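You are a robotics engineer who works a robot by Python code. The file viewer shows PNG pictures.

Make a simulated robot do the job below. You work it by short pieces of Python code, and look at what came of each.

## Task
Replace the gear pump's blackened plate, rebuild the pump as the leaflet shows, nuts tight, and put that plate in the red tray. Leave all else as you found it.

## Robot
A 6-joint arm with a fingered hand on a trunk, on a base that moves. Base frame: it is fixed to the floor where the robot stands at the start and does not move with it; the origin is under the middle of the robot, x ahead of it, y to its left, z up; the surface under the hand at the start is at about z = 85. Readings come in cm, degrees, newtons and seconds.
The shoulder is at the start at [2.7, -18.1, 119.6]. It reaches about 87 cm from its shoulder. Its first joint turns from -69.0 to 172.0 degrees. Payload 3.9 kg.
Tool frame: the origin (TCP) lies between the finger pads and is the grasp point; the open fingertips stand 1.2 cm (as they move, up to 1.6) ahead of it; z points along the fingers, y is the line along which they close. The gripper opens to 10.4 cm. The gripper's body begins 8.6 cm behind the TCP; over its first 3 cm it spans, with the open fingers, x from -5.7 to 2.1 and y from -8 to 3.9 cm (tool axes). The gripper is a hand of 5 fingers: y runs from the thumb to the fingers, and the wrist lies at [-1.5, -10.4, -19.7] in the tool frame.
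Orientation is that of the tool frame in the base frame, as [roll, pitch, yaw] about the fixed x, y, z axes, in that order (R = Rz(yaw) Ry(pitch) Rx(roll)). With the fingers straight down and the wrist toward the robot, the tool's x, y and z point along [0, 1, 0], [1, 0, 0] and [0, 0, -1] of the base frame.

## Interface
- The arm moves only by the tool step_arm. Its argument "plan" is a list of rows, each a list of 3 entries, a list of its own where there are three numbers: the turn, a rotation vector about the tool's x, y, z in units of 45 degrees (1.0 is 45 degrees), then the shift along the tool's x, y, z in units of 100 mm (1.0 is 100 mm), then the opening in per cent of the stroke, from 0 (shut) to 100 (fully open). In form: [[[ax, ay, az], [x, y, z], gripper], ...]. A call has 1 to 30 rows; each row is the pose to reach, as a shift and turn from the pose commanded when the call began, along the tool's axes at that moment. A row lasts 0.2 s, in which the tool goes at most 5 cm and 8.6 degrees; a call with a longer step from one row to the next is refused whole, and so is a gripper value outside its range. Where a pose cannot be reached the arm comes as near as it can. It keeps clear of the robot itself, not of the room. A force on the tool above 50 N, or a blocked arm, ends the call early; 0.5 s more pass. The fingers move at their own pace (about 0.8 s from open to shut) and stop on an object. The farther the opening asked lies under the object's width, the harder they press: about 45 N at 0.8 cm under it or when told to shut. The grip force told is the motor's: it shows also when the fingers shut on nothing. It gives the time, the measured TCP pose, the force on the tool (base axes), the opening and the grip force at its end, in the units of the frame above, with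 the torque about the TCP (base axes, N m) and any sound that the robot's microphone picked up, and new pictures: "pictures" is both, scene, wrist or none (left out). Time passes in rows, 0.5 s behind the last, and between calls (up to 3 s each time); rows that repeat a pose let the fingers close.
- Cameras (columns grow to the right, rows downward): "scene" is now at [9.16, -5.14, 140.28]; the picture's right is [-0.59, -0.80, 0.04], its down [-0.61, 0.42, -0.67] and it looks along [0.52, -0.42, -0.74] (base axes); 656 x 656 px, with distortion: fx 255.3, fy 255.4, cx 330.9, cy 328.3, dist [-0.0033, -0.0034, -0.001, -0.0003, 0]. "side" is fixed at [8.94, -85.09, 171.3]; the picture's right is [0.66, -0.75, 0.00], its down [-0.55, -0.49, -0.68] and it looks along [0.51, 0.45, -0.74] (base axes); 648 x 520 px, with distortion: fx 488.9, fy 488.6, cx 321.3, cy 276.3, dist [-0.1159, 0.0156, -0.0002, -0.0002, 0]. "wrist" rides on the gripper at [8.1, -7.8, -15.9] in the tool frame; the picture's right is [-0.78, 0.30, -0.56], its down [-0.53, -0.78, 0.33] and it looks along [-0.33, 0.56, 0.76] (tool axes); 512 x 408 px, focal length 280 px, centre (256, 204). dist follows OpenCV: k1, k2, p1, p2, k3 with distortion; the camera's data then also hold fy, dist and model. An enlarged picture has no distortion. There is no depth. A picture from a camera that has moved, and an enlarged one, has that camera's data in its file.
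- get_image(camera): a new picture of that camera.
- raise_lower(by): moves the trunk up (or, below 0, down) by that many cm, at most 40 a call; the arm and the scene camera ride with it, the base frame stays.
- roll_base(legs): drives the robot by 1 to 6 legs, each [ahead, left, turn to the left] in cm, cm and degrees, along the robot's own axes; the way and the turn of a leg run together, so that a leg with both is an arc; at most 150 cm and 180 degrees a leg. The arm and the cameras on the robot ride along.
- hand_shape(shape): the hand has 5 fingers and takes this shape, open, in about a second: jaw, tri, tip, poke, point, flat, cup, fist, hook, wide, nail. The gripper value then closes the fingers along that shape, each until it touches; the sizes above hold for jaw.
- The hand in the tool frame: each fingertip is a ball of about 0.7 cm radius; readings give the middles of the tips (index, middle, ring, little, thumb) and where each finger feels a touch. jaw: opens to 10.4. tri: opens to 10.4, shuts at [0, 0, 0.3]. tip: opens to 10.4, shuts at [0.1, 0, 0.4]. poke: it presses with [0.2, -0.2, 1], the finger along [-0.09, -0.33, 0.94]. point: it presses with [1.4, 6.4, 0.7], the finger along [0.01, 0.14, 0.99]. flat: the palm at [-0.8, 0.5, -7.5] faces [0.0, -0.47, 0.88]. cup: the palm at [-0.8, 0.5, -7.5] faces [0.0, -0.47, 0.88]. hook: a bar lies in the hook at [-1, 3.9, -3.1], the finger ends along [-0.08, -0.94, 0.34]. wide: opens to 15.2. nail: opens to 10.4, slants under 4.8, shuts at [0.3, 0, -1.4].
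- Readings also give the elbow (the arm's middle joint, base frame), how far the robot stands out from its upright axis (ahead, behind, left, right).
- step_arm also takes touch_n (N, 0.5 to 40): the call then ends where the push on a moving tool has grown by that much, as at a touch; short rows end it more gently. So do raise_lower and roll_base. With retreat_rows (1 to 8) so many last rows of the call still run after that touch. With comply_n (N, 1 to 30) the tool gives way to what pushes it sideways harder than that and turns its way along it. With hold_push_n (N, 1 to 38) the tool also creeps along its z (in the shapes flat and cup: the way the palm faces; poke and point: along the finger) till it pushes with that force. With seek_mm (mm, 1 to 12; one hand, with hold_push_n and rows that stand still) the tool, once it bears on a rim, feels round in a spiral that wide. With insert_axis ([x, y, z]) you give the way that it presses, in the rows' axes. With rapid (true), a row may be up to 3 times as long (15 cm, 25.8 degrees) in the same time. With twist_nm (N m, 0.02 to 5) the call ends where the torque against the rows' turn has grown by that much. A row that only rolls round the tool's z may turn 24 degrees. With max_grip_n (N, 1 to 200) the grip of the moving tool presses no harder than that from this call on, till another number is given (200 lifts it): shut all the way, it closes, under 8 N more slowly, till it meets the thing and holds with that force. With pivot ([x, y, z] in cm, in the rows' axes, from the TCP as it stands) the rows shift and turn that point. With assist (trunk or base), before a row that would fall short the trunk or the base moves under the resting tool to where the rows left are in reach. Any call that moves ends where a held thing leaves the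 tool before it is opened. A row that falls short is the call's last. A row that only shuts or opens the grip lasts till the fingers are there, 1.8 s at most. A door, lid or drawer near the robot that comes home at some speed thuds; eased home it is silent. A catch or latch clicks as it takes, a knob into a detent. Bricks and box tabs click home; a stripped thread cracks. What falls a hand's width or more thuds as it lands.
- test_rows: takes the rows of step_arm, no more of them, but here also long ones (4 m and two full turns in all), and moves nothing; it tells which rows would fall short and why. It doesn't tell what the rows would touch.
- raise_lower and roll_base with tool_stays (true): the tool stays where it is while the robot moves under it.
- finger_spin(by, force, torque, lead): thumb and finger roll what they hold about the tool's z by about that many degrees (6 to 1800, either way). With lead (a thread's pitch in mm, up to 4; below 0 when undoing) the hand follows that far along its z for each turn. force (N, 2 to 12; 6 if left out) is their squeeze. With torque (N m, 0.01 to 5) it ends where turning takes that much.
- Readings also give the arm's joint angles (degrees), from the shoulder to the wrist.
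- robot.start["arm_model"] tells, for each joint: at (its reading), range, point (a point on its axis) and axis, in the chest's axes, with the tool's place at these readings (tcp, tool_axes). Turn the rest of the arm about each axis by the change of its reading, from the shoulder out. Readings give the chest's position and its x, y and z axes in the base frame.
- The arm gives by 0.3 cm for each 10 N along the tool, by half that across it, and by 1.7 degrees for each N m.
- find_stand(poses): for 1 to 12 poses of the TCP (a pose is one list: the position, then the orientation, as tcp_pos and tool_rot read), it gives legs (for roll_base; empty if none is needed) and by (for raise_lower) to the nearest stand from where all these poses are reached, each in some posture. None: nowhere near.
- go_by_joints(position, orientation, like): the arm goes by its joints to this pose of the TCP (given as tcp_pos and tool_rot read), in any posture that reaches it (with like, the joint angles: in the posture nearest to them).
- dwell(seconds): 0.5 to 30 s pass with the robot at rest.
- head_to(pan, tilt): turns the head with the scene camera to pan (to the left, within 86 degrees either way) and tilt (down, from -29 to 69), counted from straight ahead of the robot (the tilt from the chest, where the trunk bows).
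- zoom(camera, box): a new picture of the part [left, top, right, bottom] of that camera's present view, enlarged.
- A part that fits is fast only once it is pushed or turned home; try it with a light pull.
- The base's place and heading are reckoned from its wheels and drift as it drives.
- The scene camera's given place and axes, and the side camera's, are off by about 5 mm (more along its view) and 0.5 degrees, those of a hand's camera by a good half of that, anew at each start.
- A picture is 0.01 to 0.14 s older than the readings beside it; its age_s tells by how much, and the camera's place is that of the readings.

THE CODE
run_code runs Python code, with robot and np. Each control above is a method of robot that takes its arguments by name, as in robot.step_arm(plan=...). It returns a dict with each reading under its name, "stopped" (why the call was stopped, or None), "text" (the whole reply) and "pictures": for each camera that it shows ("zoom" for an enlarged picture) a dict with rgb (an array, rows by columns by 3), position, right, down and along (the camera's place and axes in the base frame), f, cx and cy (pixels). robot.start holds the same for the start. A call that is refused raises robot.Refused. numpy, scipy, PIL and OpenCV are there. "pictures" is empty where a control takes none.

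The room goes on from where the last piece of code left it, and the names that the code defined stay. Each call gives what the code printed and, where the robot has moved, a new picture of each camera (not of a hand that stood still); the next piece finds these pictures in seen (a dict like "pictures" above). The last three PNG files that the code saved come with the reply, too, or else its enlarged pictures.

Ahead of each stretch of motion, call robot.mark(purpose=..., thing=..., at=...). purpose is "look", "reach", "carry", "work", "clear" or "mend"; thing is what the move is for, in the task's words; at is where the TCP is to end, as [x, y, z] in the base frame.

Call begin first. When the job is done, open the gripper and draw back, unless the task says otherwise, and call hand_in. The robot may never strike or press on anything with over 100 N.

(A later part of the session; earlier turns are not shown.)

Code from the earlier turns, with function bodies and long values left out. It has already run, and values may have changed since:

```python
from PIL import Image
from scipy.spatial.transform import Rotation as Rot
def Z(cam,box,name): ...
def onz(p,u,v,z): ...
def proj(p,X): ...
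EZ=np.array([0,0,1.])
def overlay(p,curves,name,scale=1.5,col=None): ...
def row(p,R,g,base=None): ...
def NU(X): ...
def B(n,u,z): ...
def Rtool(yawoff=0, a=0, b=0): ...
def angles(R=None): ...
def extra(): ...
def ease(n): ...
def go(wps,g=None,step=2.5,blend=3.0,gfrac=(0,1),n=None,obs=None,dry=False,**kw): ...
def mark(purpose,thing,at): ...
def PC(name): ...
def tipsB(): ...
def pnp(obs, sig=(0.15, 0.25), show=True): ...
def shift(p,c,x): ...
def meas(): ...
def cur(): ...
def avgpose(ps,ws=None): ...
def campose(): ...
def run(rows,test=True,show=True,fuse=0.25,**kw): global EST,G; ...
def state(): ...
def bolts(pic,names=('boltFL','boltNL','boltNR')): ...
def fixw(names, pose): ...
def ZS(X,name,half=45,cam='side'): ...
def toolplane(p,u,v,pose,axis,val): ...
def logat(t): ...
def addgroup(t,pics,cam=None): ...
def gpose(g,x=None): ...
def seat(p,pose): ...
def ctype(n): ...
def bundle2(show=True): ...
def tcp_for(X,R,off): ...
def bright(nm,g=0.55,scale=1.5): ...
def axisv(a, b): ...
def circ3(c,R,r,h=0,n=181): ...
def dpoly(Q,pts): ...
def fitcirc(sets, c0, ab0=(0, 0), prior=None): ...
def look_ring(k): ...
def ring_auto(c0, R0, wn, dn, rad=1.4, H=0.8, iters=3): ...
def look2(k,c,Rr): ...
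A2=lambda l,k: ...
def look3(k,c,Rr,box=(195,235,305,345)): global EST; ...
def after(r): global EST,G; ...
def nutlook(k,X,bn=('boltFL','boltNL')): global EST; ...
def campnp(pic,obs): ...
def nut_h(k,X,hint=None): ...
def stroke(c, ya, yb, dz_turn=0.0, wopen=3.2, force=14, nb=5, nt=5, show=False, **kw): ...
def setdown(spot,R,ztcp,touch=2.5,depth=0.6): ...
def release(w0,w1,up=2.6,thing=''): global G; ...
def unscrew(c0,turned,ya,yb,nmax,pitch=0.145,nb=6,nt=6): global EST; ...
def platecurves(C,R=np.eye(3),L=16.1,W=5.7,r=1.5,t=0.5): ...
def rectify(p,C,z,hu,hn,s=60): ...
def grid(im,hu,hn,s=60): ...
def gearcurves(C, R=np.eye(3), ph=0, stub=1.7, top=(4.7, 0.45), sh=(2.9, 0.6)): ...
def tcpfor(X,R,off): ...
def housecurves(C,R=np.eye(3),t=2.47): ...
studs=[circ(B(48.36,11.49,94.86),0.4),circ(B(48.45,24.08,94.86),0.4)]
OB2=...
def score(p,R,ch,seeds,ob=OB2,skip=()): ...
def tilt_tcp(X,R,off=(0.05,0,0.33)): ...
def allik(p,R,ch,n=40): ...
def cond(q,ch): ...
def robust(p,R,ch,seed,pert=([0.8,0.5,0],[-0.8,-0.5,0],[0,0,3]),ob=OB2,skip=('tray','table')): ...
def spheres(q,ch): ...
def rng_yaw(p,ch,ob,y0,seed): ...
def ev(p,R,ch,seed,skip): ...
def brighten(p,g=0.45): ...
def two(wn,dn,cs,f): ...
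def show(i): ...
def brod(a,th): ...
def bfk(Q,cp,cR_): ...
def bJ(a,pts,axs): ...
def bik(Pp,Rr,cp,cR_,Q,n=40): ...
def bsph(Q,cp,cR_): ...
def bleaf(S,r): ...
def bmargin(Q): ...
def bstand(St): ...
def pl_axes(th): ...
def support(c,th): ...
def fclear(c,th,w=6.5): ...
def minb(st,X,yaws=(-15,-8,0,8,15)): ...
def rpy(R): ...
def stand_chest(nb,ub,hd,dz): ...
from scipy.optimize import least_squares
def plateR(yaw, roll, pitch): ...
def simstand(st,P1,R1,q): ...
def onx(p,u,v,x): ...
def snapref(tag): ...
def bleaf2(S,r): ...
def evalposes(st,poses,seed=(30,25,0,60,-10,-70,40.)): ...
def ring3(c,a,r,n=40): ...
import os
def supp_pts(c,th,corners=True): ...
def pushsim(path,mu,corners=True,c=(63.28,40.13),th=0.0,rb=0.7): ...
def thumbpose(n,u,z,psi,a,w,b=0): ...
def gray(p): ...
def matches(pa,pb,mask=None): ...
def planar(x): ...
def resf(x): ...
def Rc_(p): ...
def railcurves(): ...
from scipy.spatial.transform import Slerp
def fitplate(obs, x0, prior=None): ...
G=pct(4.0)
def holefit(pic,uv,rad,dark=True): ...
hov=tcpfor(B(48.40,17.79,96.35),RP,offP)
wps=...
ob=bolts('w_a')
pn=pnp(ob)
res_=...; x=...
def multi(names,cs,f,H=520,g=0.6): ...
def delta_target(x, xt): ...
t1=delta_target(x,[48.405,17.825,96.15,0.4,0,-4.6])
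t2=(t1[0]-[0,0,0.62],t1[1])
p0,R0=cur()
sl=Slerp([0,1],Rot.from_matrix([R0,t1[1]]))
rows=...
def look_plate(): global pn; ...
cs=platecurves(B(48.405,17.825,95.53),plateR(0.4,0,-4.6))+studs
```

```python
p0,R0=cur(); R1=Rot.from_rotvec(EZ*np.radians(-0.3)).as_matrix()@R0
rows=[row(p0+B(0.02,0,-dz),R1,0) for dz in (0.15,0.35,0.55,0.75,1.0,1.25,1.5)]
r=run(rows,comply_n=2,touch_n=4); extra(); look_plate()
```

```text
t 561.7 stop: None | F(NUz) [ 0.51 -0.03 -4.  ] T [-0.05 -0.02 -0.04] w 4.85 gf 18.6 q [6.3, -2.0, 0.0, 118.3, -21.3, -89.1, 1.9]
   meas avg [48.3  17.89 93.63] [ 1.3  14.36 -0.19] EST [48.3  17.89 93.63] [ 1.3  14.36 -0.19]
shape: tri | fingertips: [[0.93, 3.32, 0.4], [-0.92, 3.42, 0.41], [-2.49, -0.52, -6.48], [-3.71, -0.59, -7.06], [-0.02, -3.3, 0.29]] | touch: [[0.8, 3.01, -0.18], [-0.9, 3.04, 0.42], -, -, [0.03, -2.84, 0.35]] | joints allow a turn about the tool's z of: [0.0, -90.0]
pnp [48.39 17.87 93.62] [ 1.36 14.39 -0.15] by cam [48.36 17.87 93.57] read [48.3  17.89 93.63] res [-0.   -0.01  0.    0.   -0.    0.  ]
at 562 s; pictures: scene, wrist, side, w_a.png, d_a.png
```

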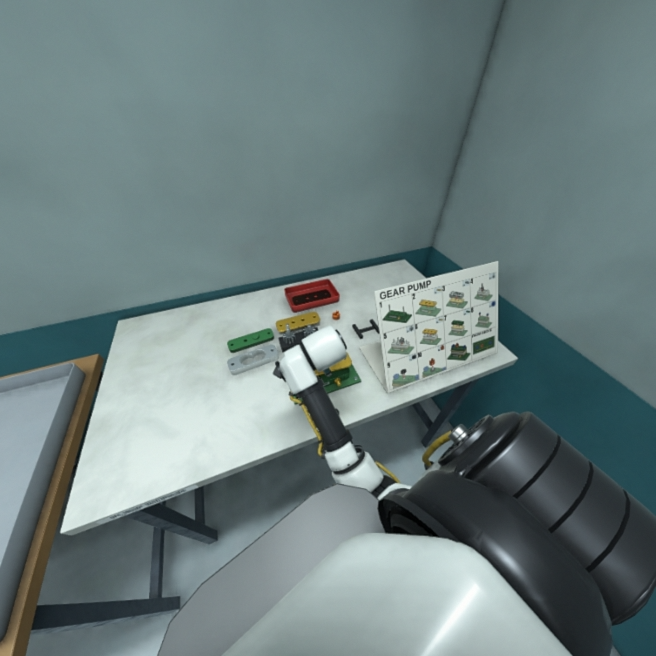

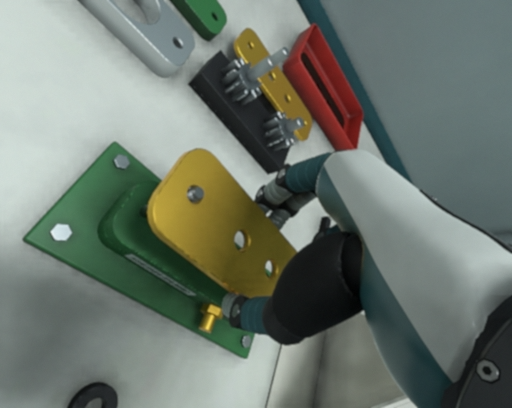

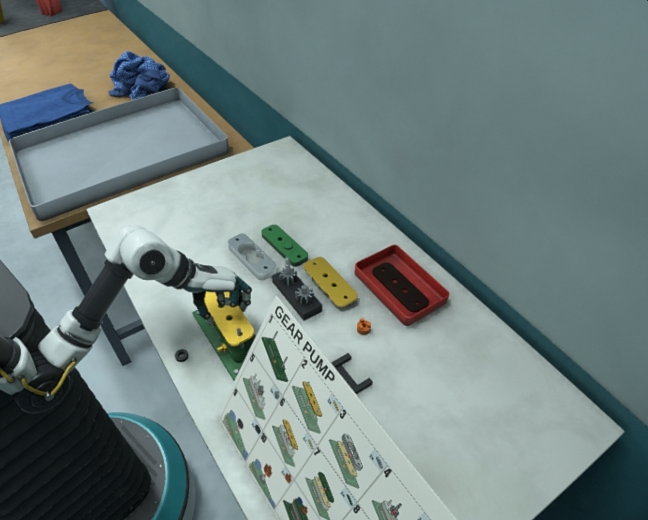

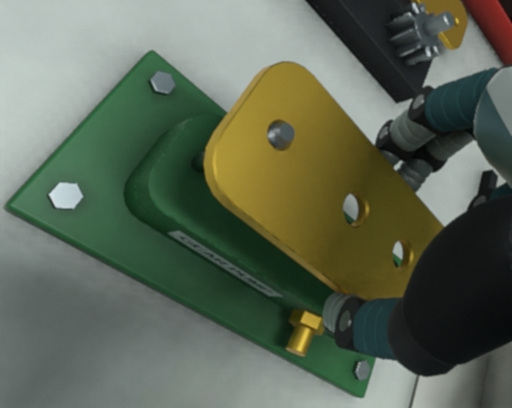

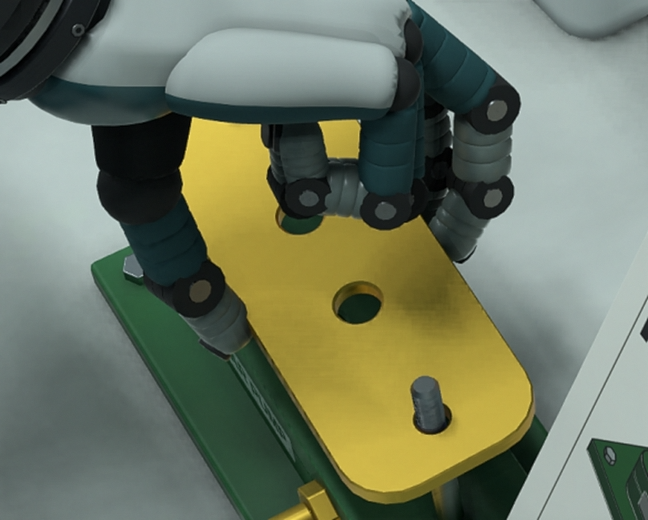

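```python
p0,R0=cur(); dzt=p0[2]-89.0
r=run([row(p0+[0,0,-dzt*t],R0,0) for t in ease(12)],comply_n=2,touch_n=6); extra(); look_plate()
```

```text
t 564.5 stop: None | F(NUz) [-2.43 -0.18 -2.7 ] T [0.   0.04 0.  ] w 4.6 gf 19.0 q [2.1, -1.8, 0.0, 113.2, -21.6, -80.2, 5.2]
   meas avg [48.26 17.83 89.04] [ 1.19 14.47  0.13] EST [48.26 17.83 89.04] [ 1.19 14.47  0.13]
shape: tri | fingertips: [[0.92, 3.12, 0.36], [-0.85, 3.07, 0.29], [-2.49, -0.52, -6.48], [-3.71, -0.59, -7.06], [0.12, -3.13, 0.28]] | touch: [[0.86, 2.72, 0.23], [-0.93, 2.8, 0.24], -, -, [0.0, -2.56, 0.22]] | joints allow a turn about the tool's z of: [0.0, -100.0]
pnp [48.26 18.   88.81] [ 0.77 13.71  0.39] by cam [48.29 17.78 88.98] read [48.26 17.83 89.04] res [ 0.   -0.04  0.03  0.03 -0.03  0.01]
at 564 s; pictures: scene, wrist, side, w_a.png, d_a.png
```

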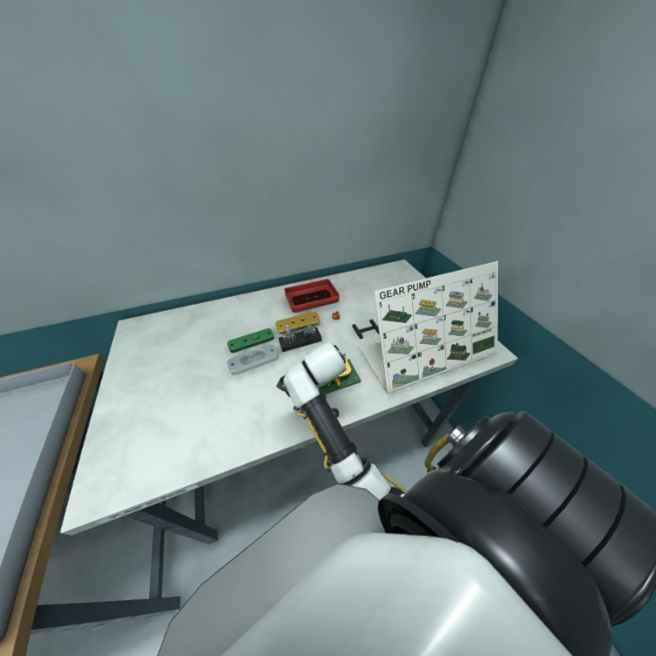

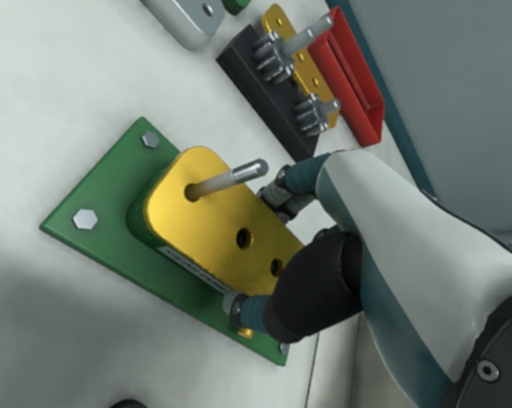

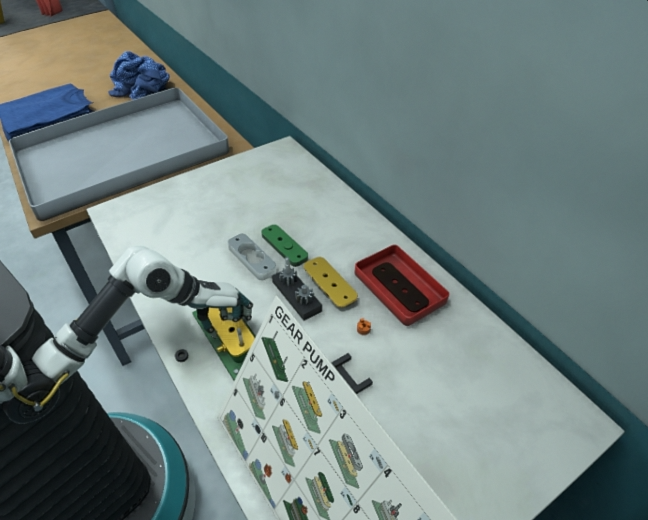

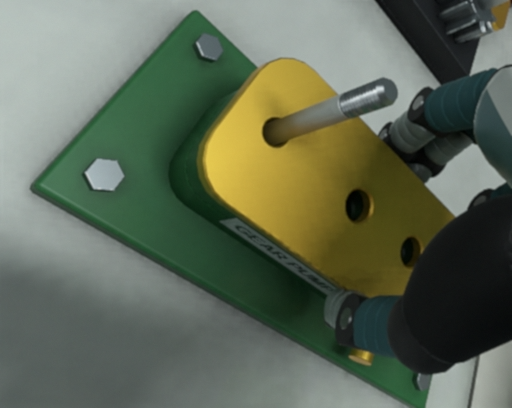

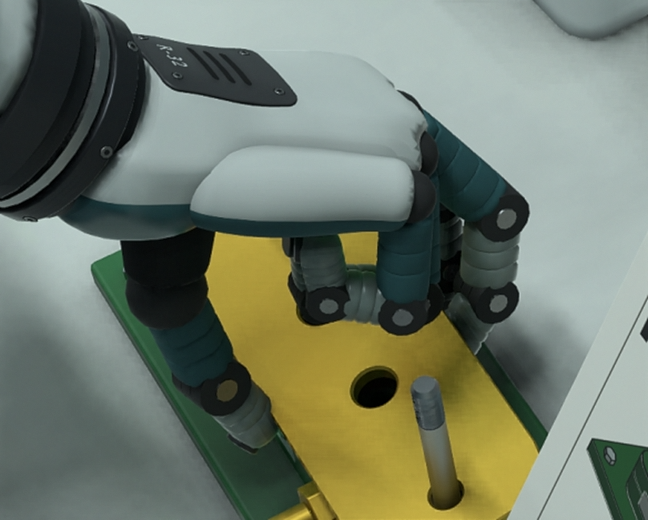

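```python
ZS(B(63.68,-0.69,87),'d_h',38); ZS(B(63.68,-0.69,87),'s_h',32,'scene')
cs=[(c-B(63.68,-0.69,87.52))@plateR(4.7,0,0).T+B(63.68,-0.69,87.52) for c in housecurves(B(63.68,-0.69,87.52))]
multi(['d_h','s_h'],cs,'b_ov.png',H=800,g=0.9)
```

```text
at 564 s; pictures: b_ov.png
```

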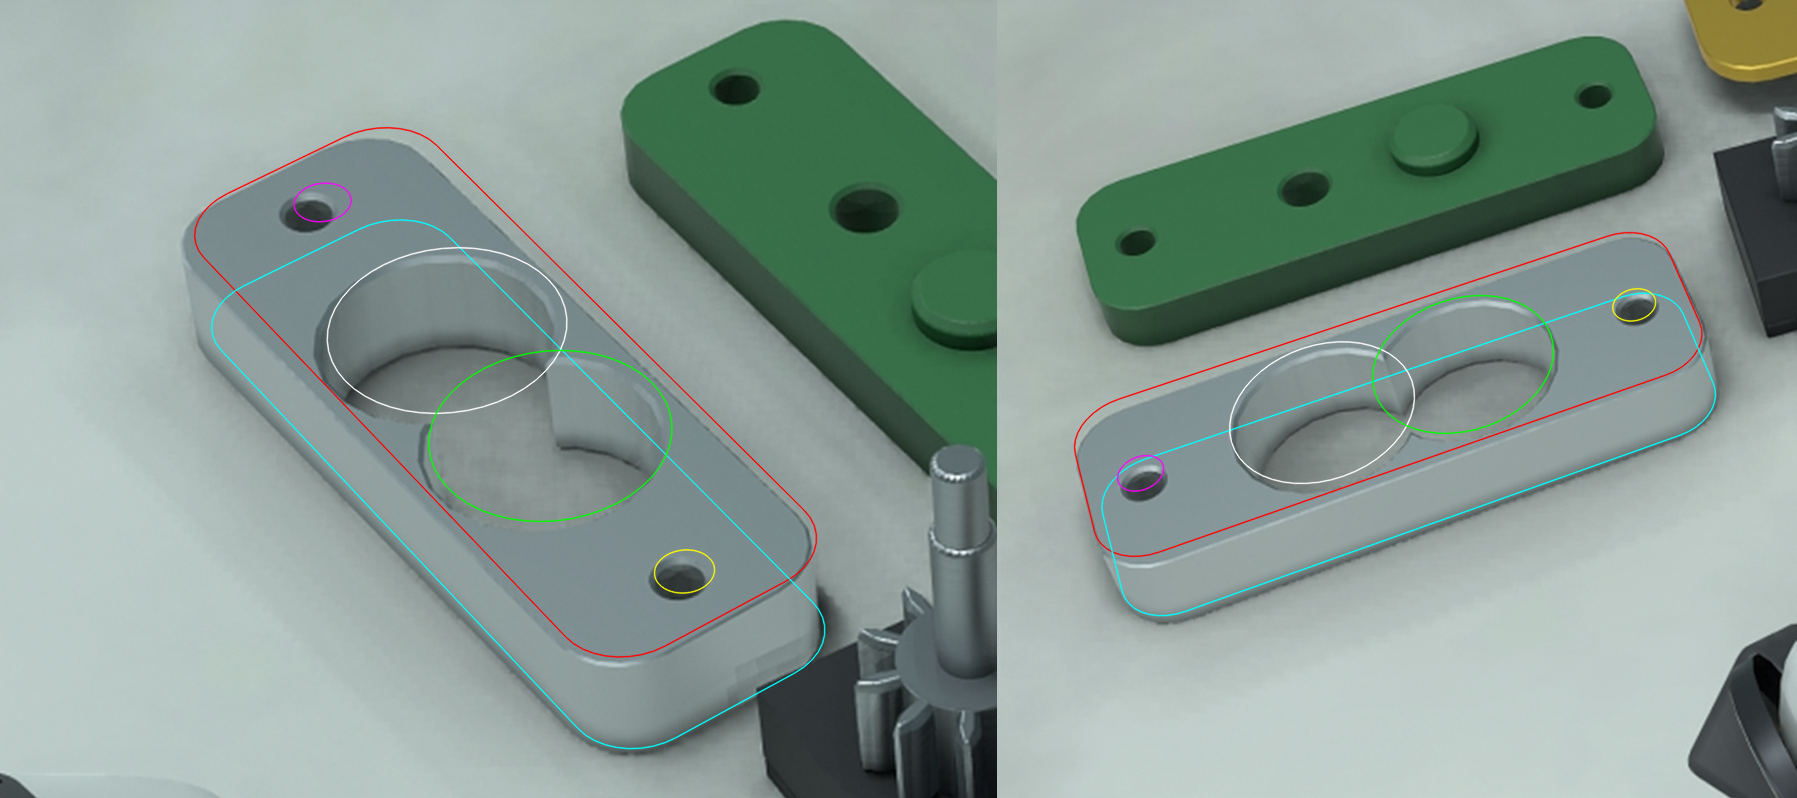

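```python
kd=800/520; ks=800/656
xh,res_=fitplate([('d_h',(0,-6.3,0),np.array((307,211))/kd),('d_h',(0,6.3,0),np.array((678,577))/kd),('s_h',(0,-6.3,0),np.array((145,480))/ks),('s_h',(0,6.3,0),np.array((638,308))/ks)],[63.68,-0.69,87.52,4.7,0,0],np.array([0,0,30,0,30,30]))
print(xh,res_)
release(4.6,6.7,up=2.0,thing='new plate')
RH=Rtool(xh[3],0,0.5); gH=B(xh[0],xh[1],86.65)
mark('reach','housing',gH)
wps=[(B(49.5,17.7,96.0),Rtool(1,6,0)),(B(55,11,97.3),Rtool(3,1,0)),(B(62.5,1.0,94),RH),(gH+[0,0,4.2],RH),(gH+[0,0,2.4],RH)]
r=go(wps,obs=OB2,step=2.8)
Z('wrist',[20,110,340,365],'w_a'); ZS(B(48.4,17.8,89.5),'s_a',38,'scene'); ZS(gH,'d_a',45)
```

```text
[63.45 -0.66 87.51  5.46  0.   -0.  ] [ 0.9 -1.2 -0.3 -1.3  1.   1.5  0.7  0.2 -0.   0.  -0.3  0.   0.  -0.1]
t 566.5 stop: None | F(NUz) [ 0.24  0.14 -0.5 ] T [-0.01  0.03 -0.02] w 6.59 gf 0.0 q [3.8, -2.1, 0.0, 115.4, -21.6, -83.8, 3.7]
   meas avg [48.47 17.78 91.  ] [ 1.21 14.52  0.11] EST [48.31 17.82 91.03] [ 1.19 14.48  0.12]
check: margin 11.0 max dq 5.6 {'leaf': (11.2, 'palm'), 'stud': (3.6, 'palm'), 'gear': (5.0, 'palm'), 'table': (7.8, 'palm'), 'tray': (19.4, 'palm'), 'col': (-5.4, 'elbow')} q end [ 32. -12.   0.  70. -19. -66.  14.]
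t 570.6 stop: None | F(NUz) [-0.5 -0.7  0. ] T [0.   0.   0.02] w 6.59 gf 0.0 q [32.1, -11.9, 0.0, 71.3, -19.4, -67.0, 14.1]
   meas avg [63.56 -0.59 88.82] [5.37 0.25 0.06] EST [63.48 -0.64 88.99] [5.43 0.06 0.39]
at 571 s; pictures: scene, wrist, side, w_a.png, s_a.png, d_a.png
```

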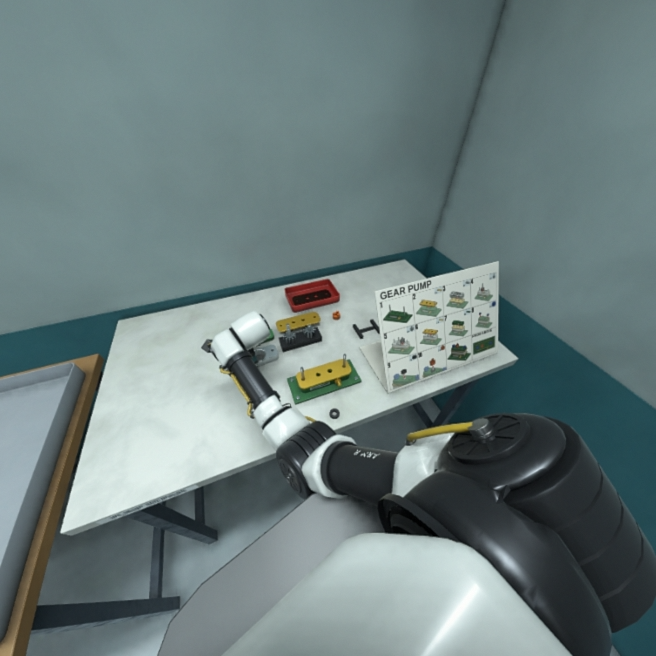

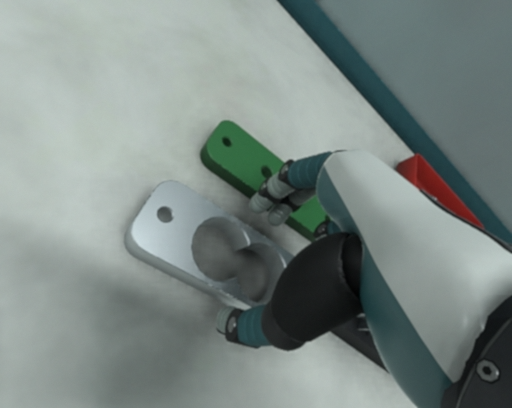

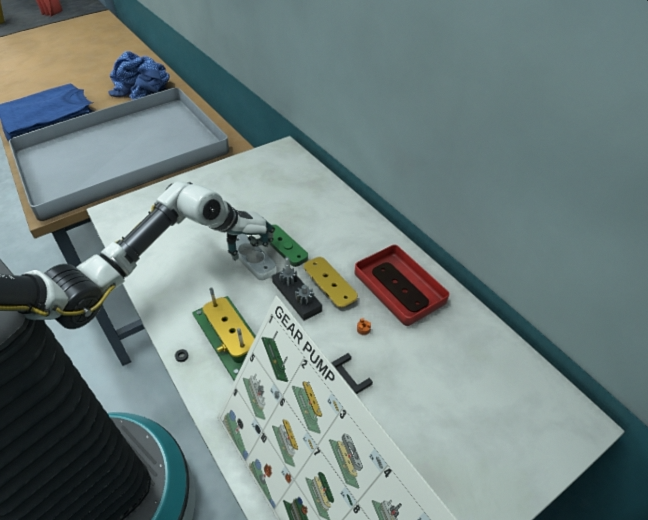

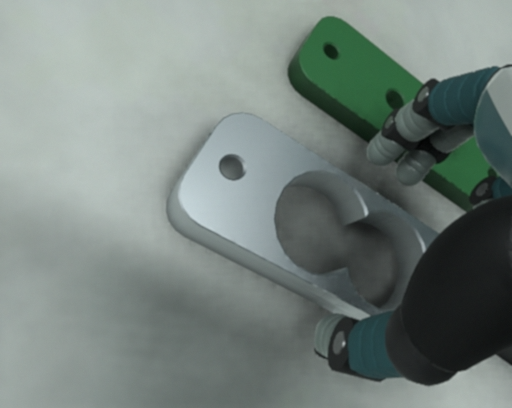

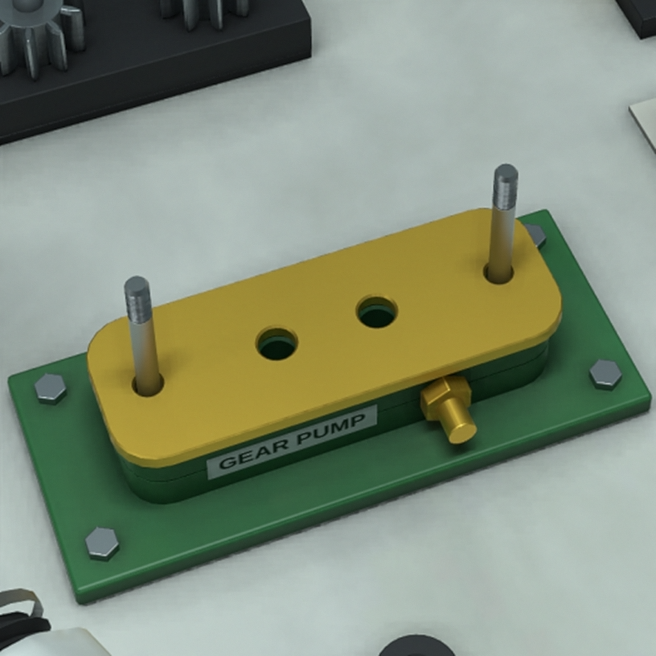

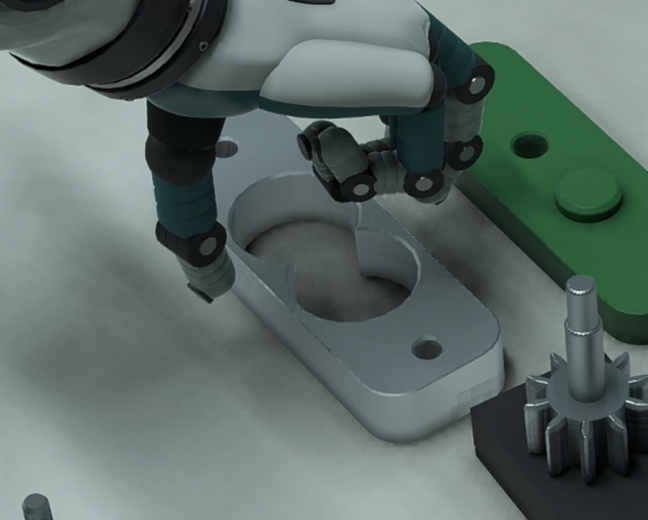

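```python
def wrist_offset(nm,uv,Xtrue):
    # where the tool truly is, from a known point seen by the wrist camera (tool pose taken as EST, z from the readings)
    m=avgpose([meas(),campose(),cur()]); fixw([nm],(cur()[0]*[1,1,0]+[0,0,m[0][2]],m[1]))
    Xs=onz(PC(nm),uv[0],uv[1],Xtrue[2]); return Xtrue-Xs
hL=B(*xh[:3])+plateR(*xh[3:])@B(0,-6.3,0)
d=wrist_offset('w_a',(232,167),hL); print('true-EST',NU(d))
multi(['w_a','d_a'],[(c-B(*xh[:3]))@plateR(*xh[3:]).T+B(*xh[:3]) for c in housecurves(B(*xh[:3]))],'b_ov.png',H=650)
```

```text
true-EST [-0.03 -0.    0.  ]
at 571 s; pictures: b_ov.png
```

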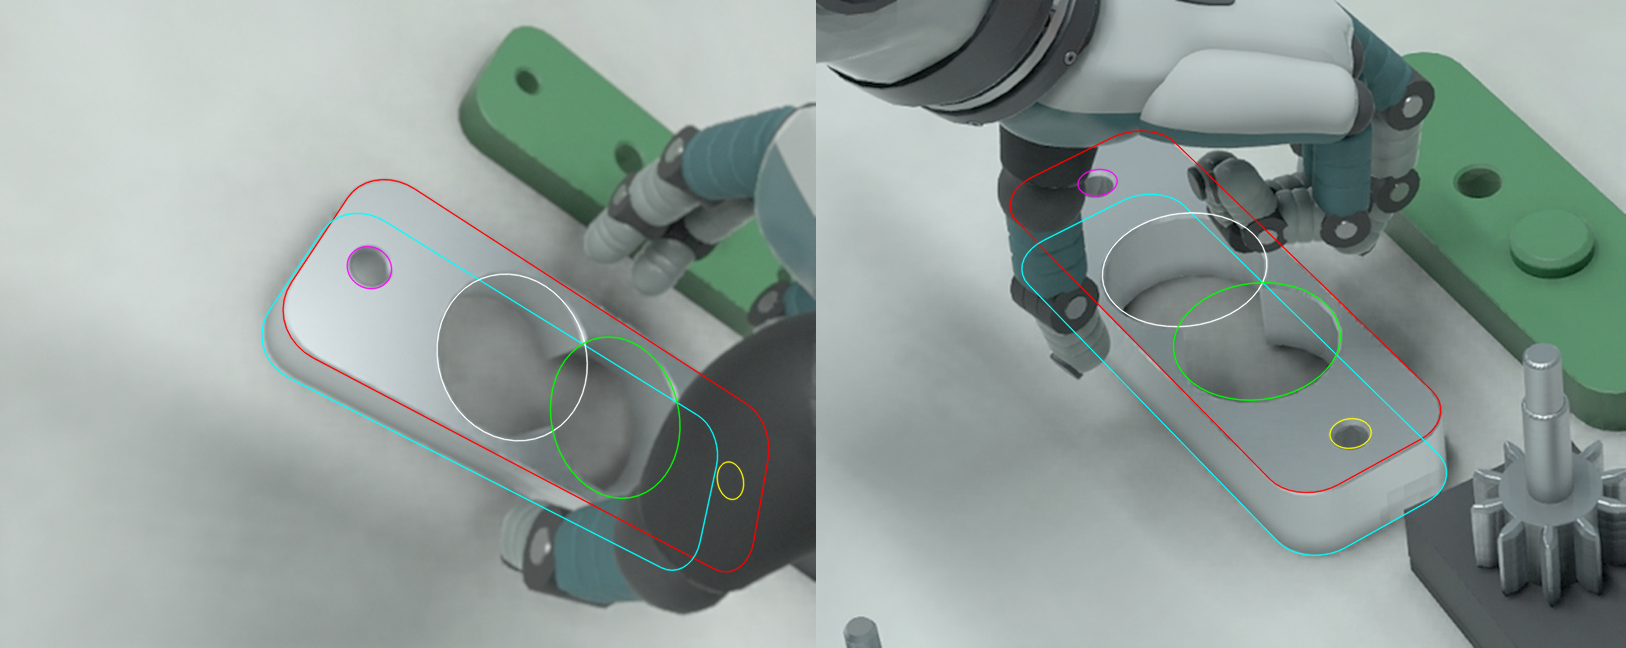

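```python
p0,R0=cur(); gH=B(xh[0]+0.02,xh[1]+0.03,86.8)
rows=[row(p0+(gH-p0)*t,RH,G) for t in ease(5)]+[row(gH,RH,0)]*3
r=run(rows,max_grip_n=18); extra()
mark('carry','housing',B(48.4,17.8,91.1))
r=run([row(gH+[0,0,z],RH,0) for z in (0.08,0.3,0.7,1.3,2.0)]); extra()
Z('wrist',[20,110,340,365],'w_a'); ZS(gH,'d_a',45)
```

```text
t 573.7 stop: None | F(NUz) [ 0.35  0.94 -0.3 ] T [ 0.01 -0.   -0.02] w 4.58 gf 18.3 q [31.4, -11.6, 0.0, 68.1, -19.7, -63.3, 15.3]
   meas avg [63.53 -0.57 86.63] [5.33 0.25 0.12] EST [63.48 -0.61 86.76] [5.42 0.06 0.41]
mean force: [-0.17, -0.24, 0.05] | shape: tri | fingertips: [[0.94, 3.16, 0.41], [-0.87, 3.14, 0.39], [-2.49, -0.62, -6.44], [-3.62, -0.67, -6.9], [0.04, -3.23, 0.33]] | touch: [[0.94, 2.59, 0.44], [-0.77, 2.58, 0.38], -, -, [0.01, -2.67, 0.35]] | joints allow a turn about the tool's z of: [10.0, -80.0]
t 575.1 stop: None | F(NUz) [ 0.34  0.12 -3.1 ] T [0.   0.01 0.  ] w 4.55 gf 17.8 q [32.0, -11.9, 0.0, 71.3, -19.4, -66.9, 14.1]
   meas avg [63.53 -0.61 88.79] [5.38 0.21 0.19] EST [63.47 -0.63 88.8 ] [ 5.46 -0.    0.5 ]
shape: tri | fingertips: [[0.94, 3.16, 0.41], [-0.87, 3.14, 0.39], [-2.48, -0.49, -6.47], [-3.56, -0.58, -6.94], [0.04, -3.23, 0.33]] | touch: [[0.84, 2.64, 0.44], [-0.81, 2.59, 0.41], -, -, [-0.02, -2.71, 0.26]] | joints allow a turn about the tool's z of: [10.0, -90.0]
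at 575 s; pictures: scene, wrist, side, w_a.png, d_a.png
```

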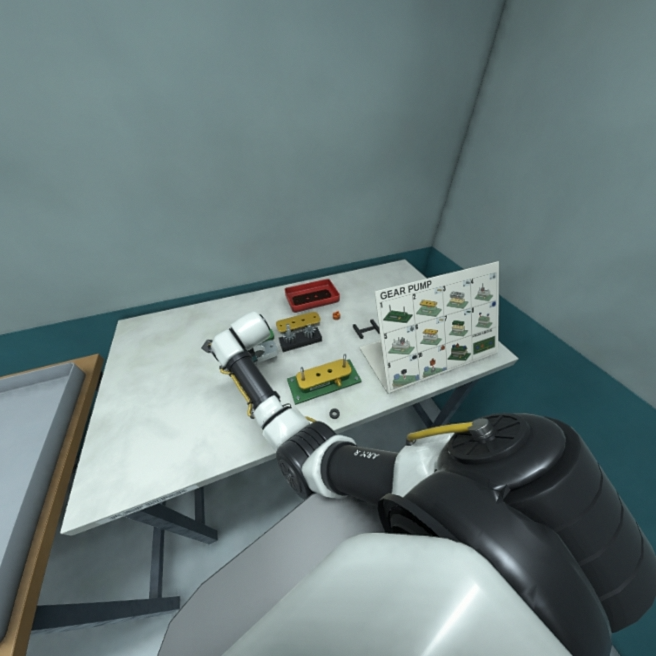

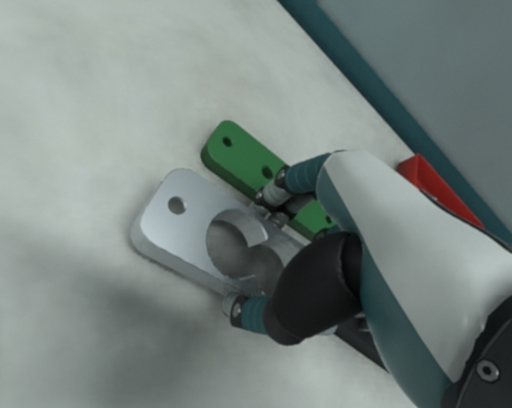

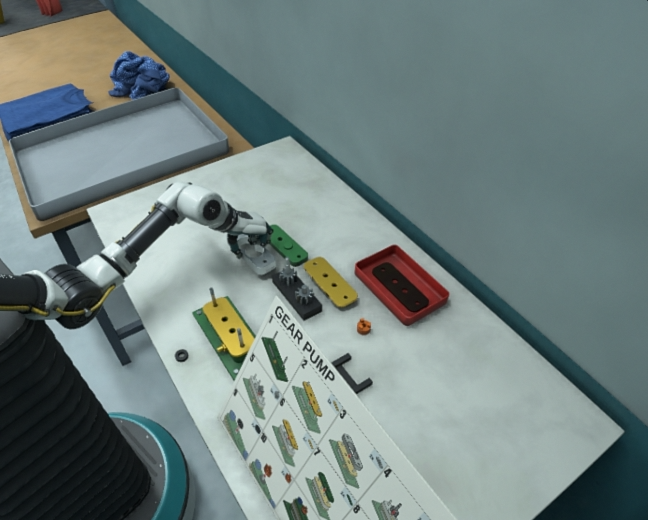

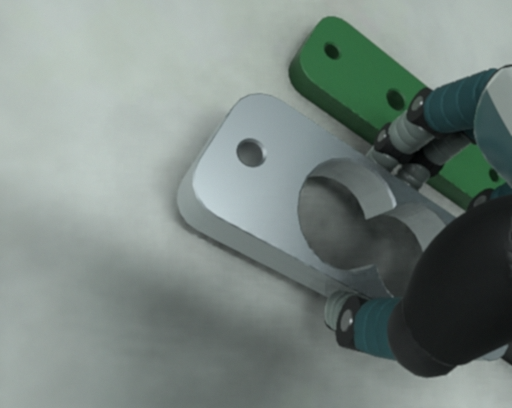

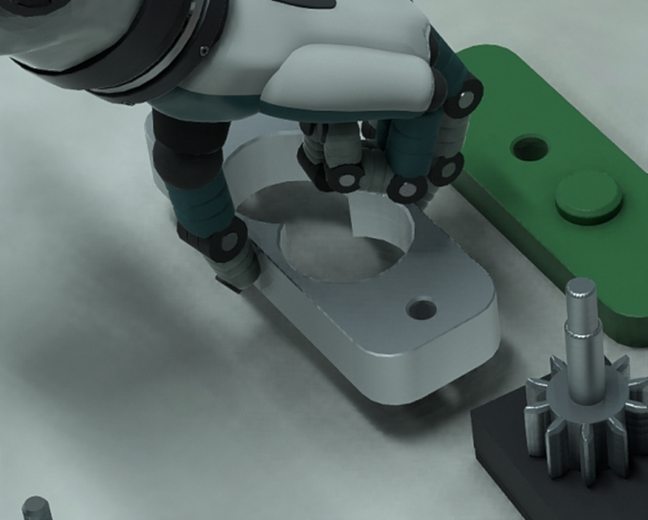

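```python
RH2=Rtool(0.4,0,0.5); hov=B(48.42,17.8,97.1)
wps=[(B(62,0.5,92),RH),(B(57,9,97.2),Rtool(3,0,0.5)),(B(49.5,17,98.2),RH2),(hov,RH2)]
r=go(wps,obs=OB2,step=2.3); extra()
def look_pump(zc=94,names=('boltFL','boltNL','boltNR')):
    global pn
    Z('wrist',[20,110,340,365],'w_a'); ZS(B(48.4,17.8,zc),'d_a',45)
    pn=pnp(bolts('w_a',names)); fixw(['w_a'],pn[:2])
look_pump(96); ZS(B(48.4,17.8,96),'s_a',45,'scene')
```

```text
check: margin 11.1 max dq 4.6 {'leaf': (9.8, 'palm'), 'stud': (6.6, 'palm'), 'gear': (4.4, 'palm'), 'table': (7.8, 'palm'), 'tray': (19.4, 'palm'), 'col': (-2.3, 'elbow')} q end [  6.  12.   0. 127.   2. -96.  18.]
t 579.0 stop: None | F(NUz) [ 0.4   1.13 -3.2 ] T [-0.02 -0.03 -0.03] w 4.53 gf 18.0 q [6.4, 11.6, 0.0, 126.7, 1.4, -96.6, 17.4]
   meas avg [48.52 17.76 97.03] [0.63 0.03 0.13] EST [48.42 17.8  97.1 ] [ 0.4 -0.   0.5]
shape: tri | fingertips: [[0.94, 3.16, 0.41], [-0.87, 3.14, 0.39], [-2.48, -0.49, -6.47], [-3.56, -0.58, -6.94], [0.04, -3.23, 0.33]] | touch: [[0.99, 2.64, 0.42], [-0.78, 2.49, 0.39], -, -, [0.0, -2.66, 0.29]] | joints allow a turn about the tool's z of: [80.0, -110.0]
pnp [48.43 17.78 97.08] [0.66 0.08 0.15] by cam [48.47 17.74 97.  ] read [48.42 17.8  97.1 ] res [ 0. -0. -0.  0.  0. -0.]
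at 579 s; pictures: scene, wrist, side, w_a.png, d_a.png, s_a.png
```

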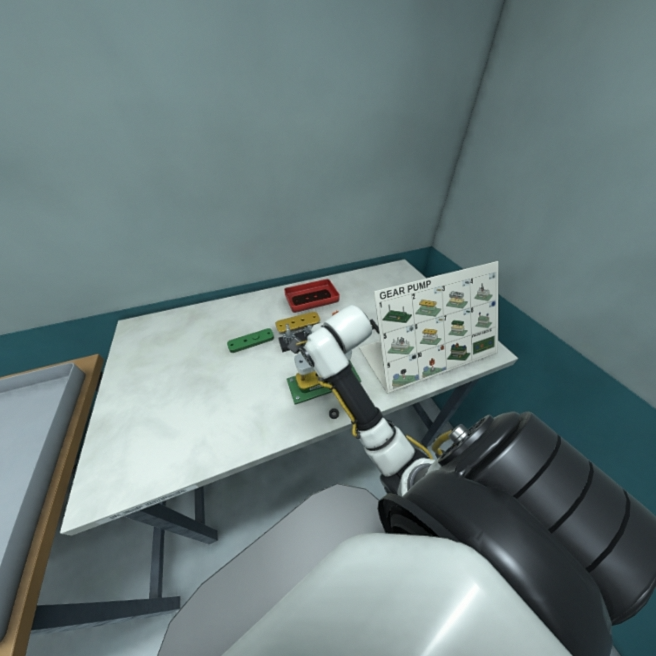

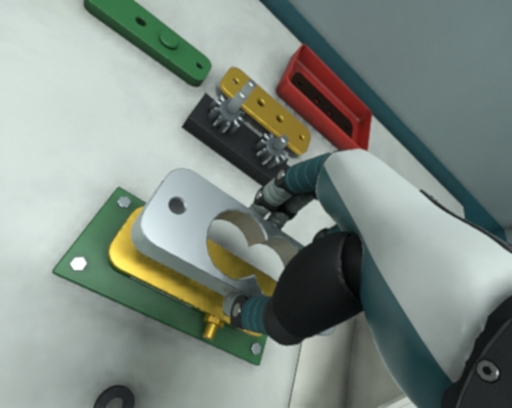

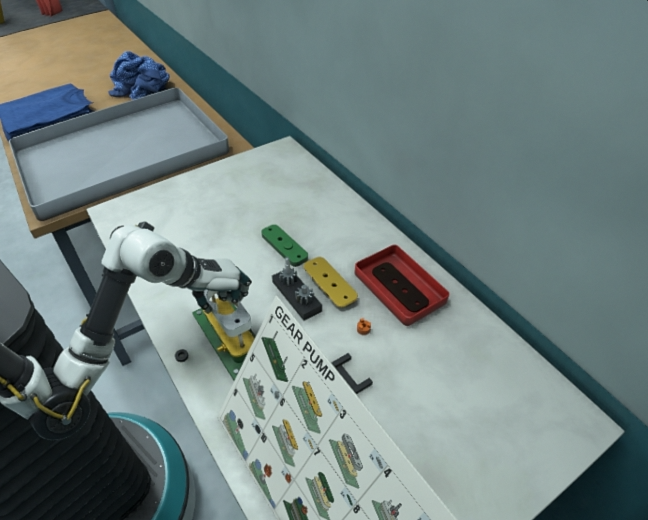

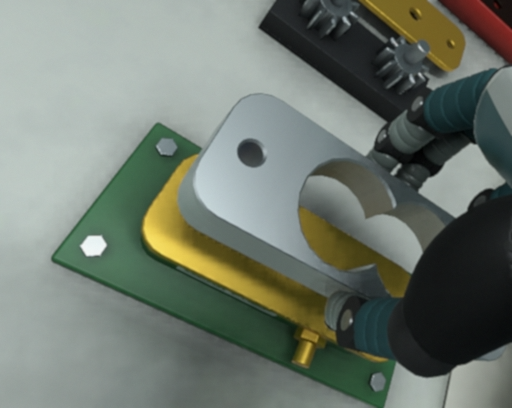

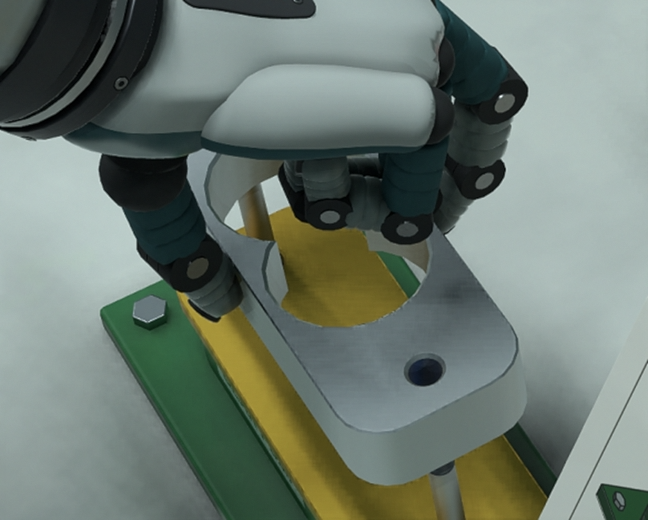

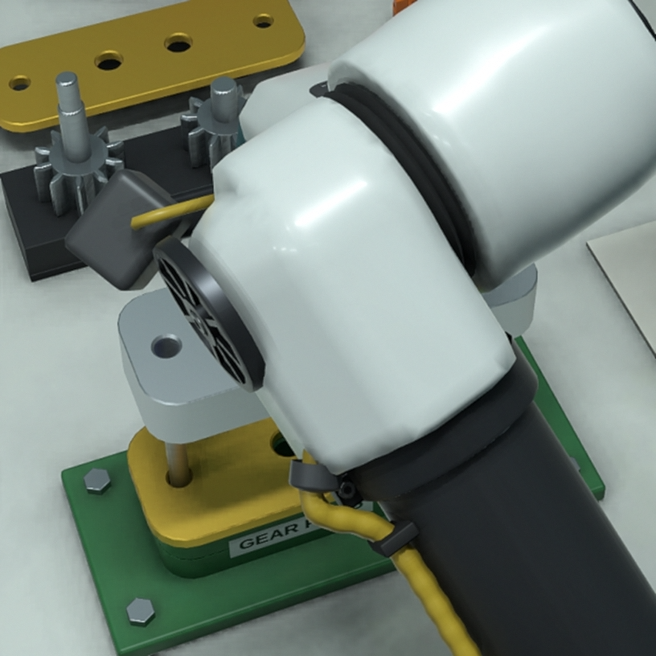

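```python
from scipy.ndimage import map_coordinates, gaussian_filter
def densify(c,ds=0.15):
    d=np.r_[0,np.cumsum(np.linalg.norm(np.diff(c,axis=0),axis=1))]; t=np.arange(0,d[-1],ds); return np.c_[[np.interp(t,d,c[:,k]) for k in range(3)]].T
def edgefit(names,local,x0,prior,search=(5,3,2),pts=(),wpt=3.0,show=True):
    # local: list of curves in the part's frame (base axes at zero pose); nearest strong edge along the normal
    x=np.array(x0,float); x0=x.copy(); pics={n:PC(n) for n in names}
    ims={n:gaussian_filter(np.sqrt(pics[n]['rgb'].astype(float)),(0.8,0.8,0)) for n in names}
    Ls=[densify(c) for c in local]; Lp=np.vstack([l[:-1] for l in Ls]); Lq=np.vstack([l[1:] for l in Ls])
    W=lambda x,L: B(*x[:3])+L@plateR(*x[3:]).T
    for sr in search:
        ob=[]
        for n in names:
            a=proj(pics[n],W(x,Lp)); b=proj(pics[n],W(x,Lq)); t=b-a; t/=np.linalg.norm(t,axis=1)[:,None]+1e-9; nr=np.c_[-t[:,1],t[:,0]]
            s=np.arange(-sr-1,sr+1.01,0.25); xy=a[:,None]+s[None,:,None]*nr[:,None]; h,w=ims[n].shape[:2]
            v=np.stack([map_coordinates(ims[n][...,k],[xy[...,1],xy[...,0]],order=1,mode='nearest') for k in range(3)],-1)
            g=np.linalg.norm(v[:,4:]-v[:,:-4],axis=-1); ss=s[2:-2]; i=g.argmax(1); gm=g.max(1)
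            ok=(gm>0.35)&(i>0)&(i<len(ss)-1)&(a[:,0]>5)&(a[:,0]<w-5)&(a[:,1]>5)&(a[:,1]<h-5)
            sc=np.linalg.norm(B(*x[:3])-pics[n]['position'])/pics[n]['f']
            ob.append((n,ok,a[ok]+ss[i[ok]][:,None]*nr[ok],nr[ok],sc))
        def f(x):
            o=[((proj(pics[n],W(x,Lp[ok]))-tg)*nr).sum(1)*sc/0.03 for n,ok,tg,nr,sc in ob]
            o+=[wpt*(proj(PC(n),W(x,B(*L)[None]))[0]-uv) for n,L,uv in pts]
            return np.concatenate(o+[(x-x0)*prior])
        s_=least_squares(f,x,loss='cauchy',f_scale=1.0); x=s_.x
    if show: print('edgefit',np.round(x,2),'inliers',int((abs(s_.fun)<1).sum()),'of',len(s_.fun))
    return x
pts=[('w_a',(0,-6.3,0),(251.5,152)),('s_a',(0,-6.3,0),(166,346)),('d_a',(0,6.3,0),(424.5,370))]
x,res_=fitplate(pts,[48.4,17.8,97.95,0.4,0,0],np.array([0,0,0,0,10.,0.5])); print(x,res_)
HL=housecurves(np.zeros(3))
x=edgefit(['w_a','d_a','s_a'],HL,x,np.array([0,0,0,0,0.1,0.1]),pts=pts,wpt=1)
cs=[B(*x[:3])+c@plateR(*x[3:]).T for c in HL]+studs
multi(['w_a','d_a','s_a'],cs,'b_ov.png',H=560)
for s_ in (-6.3,6.3): print('hole bottom',NU(B(*x[:3])+plateR(*x[3:])@B(0,s_,-2.47)))
```

```text
[48.36 17.87 97.82  1.14 -0.   -0.94] [ 0.8  0.3 -0.7  0.4 -0.  -0.  -0.   0.  -0.   0.  -0.  -0.5]
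edgefit [48.36 17.85 97.85  1.22 -0.27 -0.98] inliers 594 of 954
hole bottom [48.21 11.51 95.48]
hole bottom [48.48 24.11 95.27]
at 579 s; pictures: b_ov.png
```

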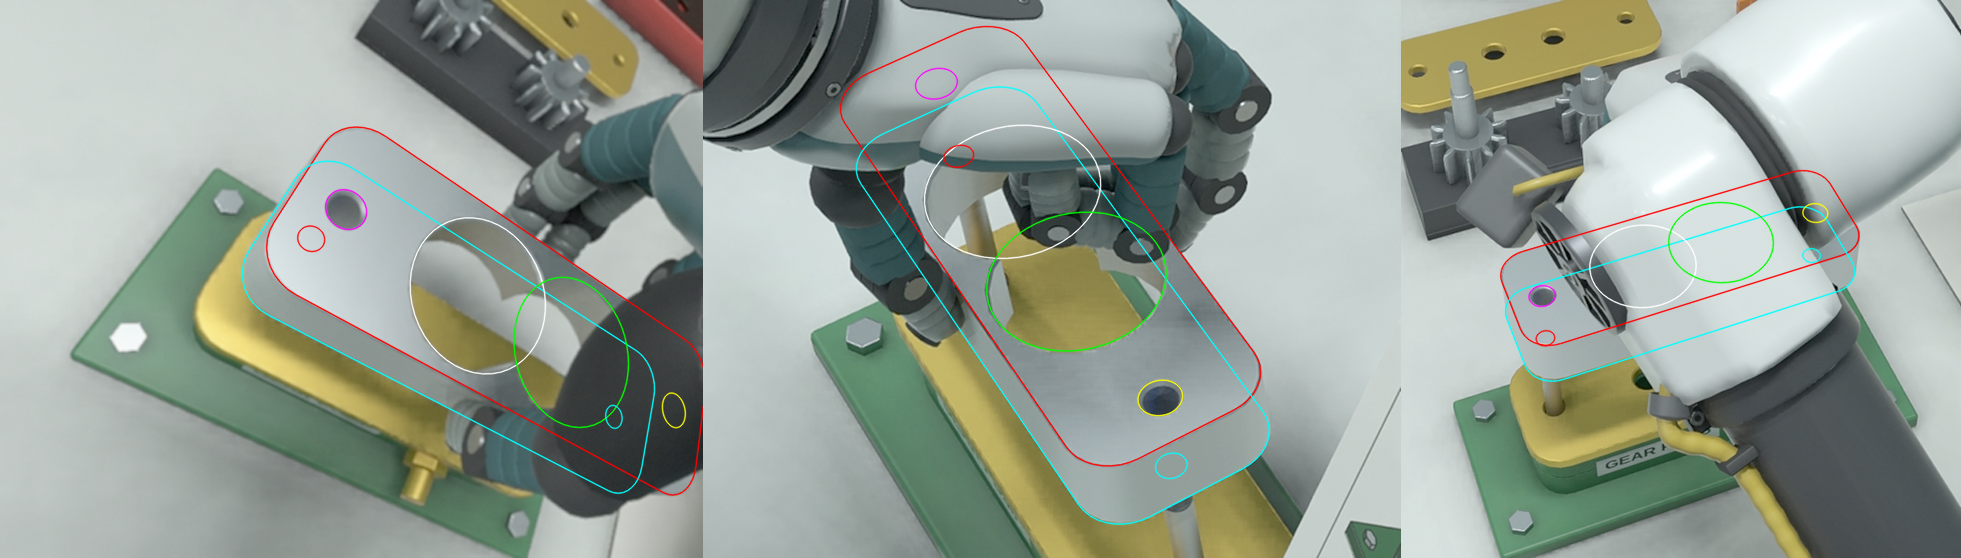

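```python
t1=delta_target(x,[48.405,17.785,97.65,0.4,0,0]); print(NU(t1[0]),angles(t1[1]))
p0,R0=cur(); sl=Slerp([0,1],Rot.from_matrix([R0,t1[1]]))
rows=[row(p0+(t1[0]-p0)*t,sl(t).as_matrix(),0) for t in (0.6,1)]+[row(t1[0]-[0,0,dz],t1[1],0) for dz in (0.12,0.27,0.45,0.65,0.9,1.2,1.5,1.75)]
r=run(rows,comply_n=2,touch_n=4); extra(); look_pump(94)
```

```text
[48.47 17.74 96.9 ] [-0.42  0.98  0.79]
t 581.5 stop: None | F(NUz) [-0.34  0.3  -2.8 ] T [ 0.02 -0.03 -0.01] w 4.53 gf 18.1 q [4.7, 9.1, 0.0, 124.2, -2.4, -92.5, 16.3]
   meas avg [48.53 17.85 95.1 ] [-0.44  1.06  0.59] EST [48.53 17.85 95.1 ] [-0.44  1.06  0.59]
shape: tri | fingertips: [[0.92, 2.99, 0.37], [-0.87, 3.14, 0.39], [-2.48, -0.49, -6.47], [-3.56, -0.58, -6.94], [0.04, -3.23, 0.33]] | touch: [[0.9, 2.64, 0.39], [-0.79, 2.61, 0.36], -, -, [-0.06, -2.72, 0.27]] | joints allow a turn about the tool's z of: [80.0, -110.0]
pnp [48.55 17.71 95.06] [-0.4   1.06  0.6 ] by cam [48.53 17.83 95.13] read [48.53 17.85 95.1 ] res [-0. -0. -0.  0. -0. -0.]
at 582 s; pictures: scene, wrist, side, w_a.png, d_a.png
```

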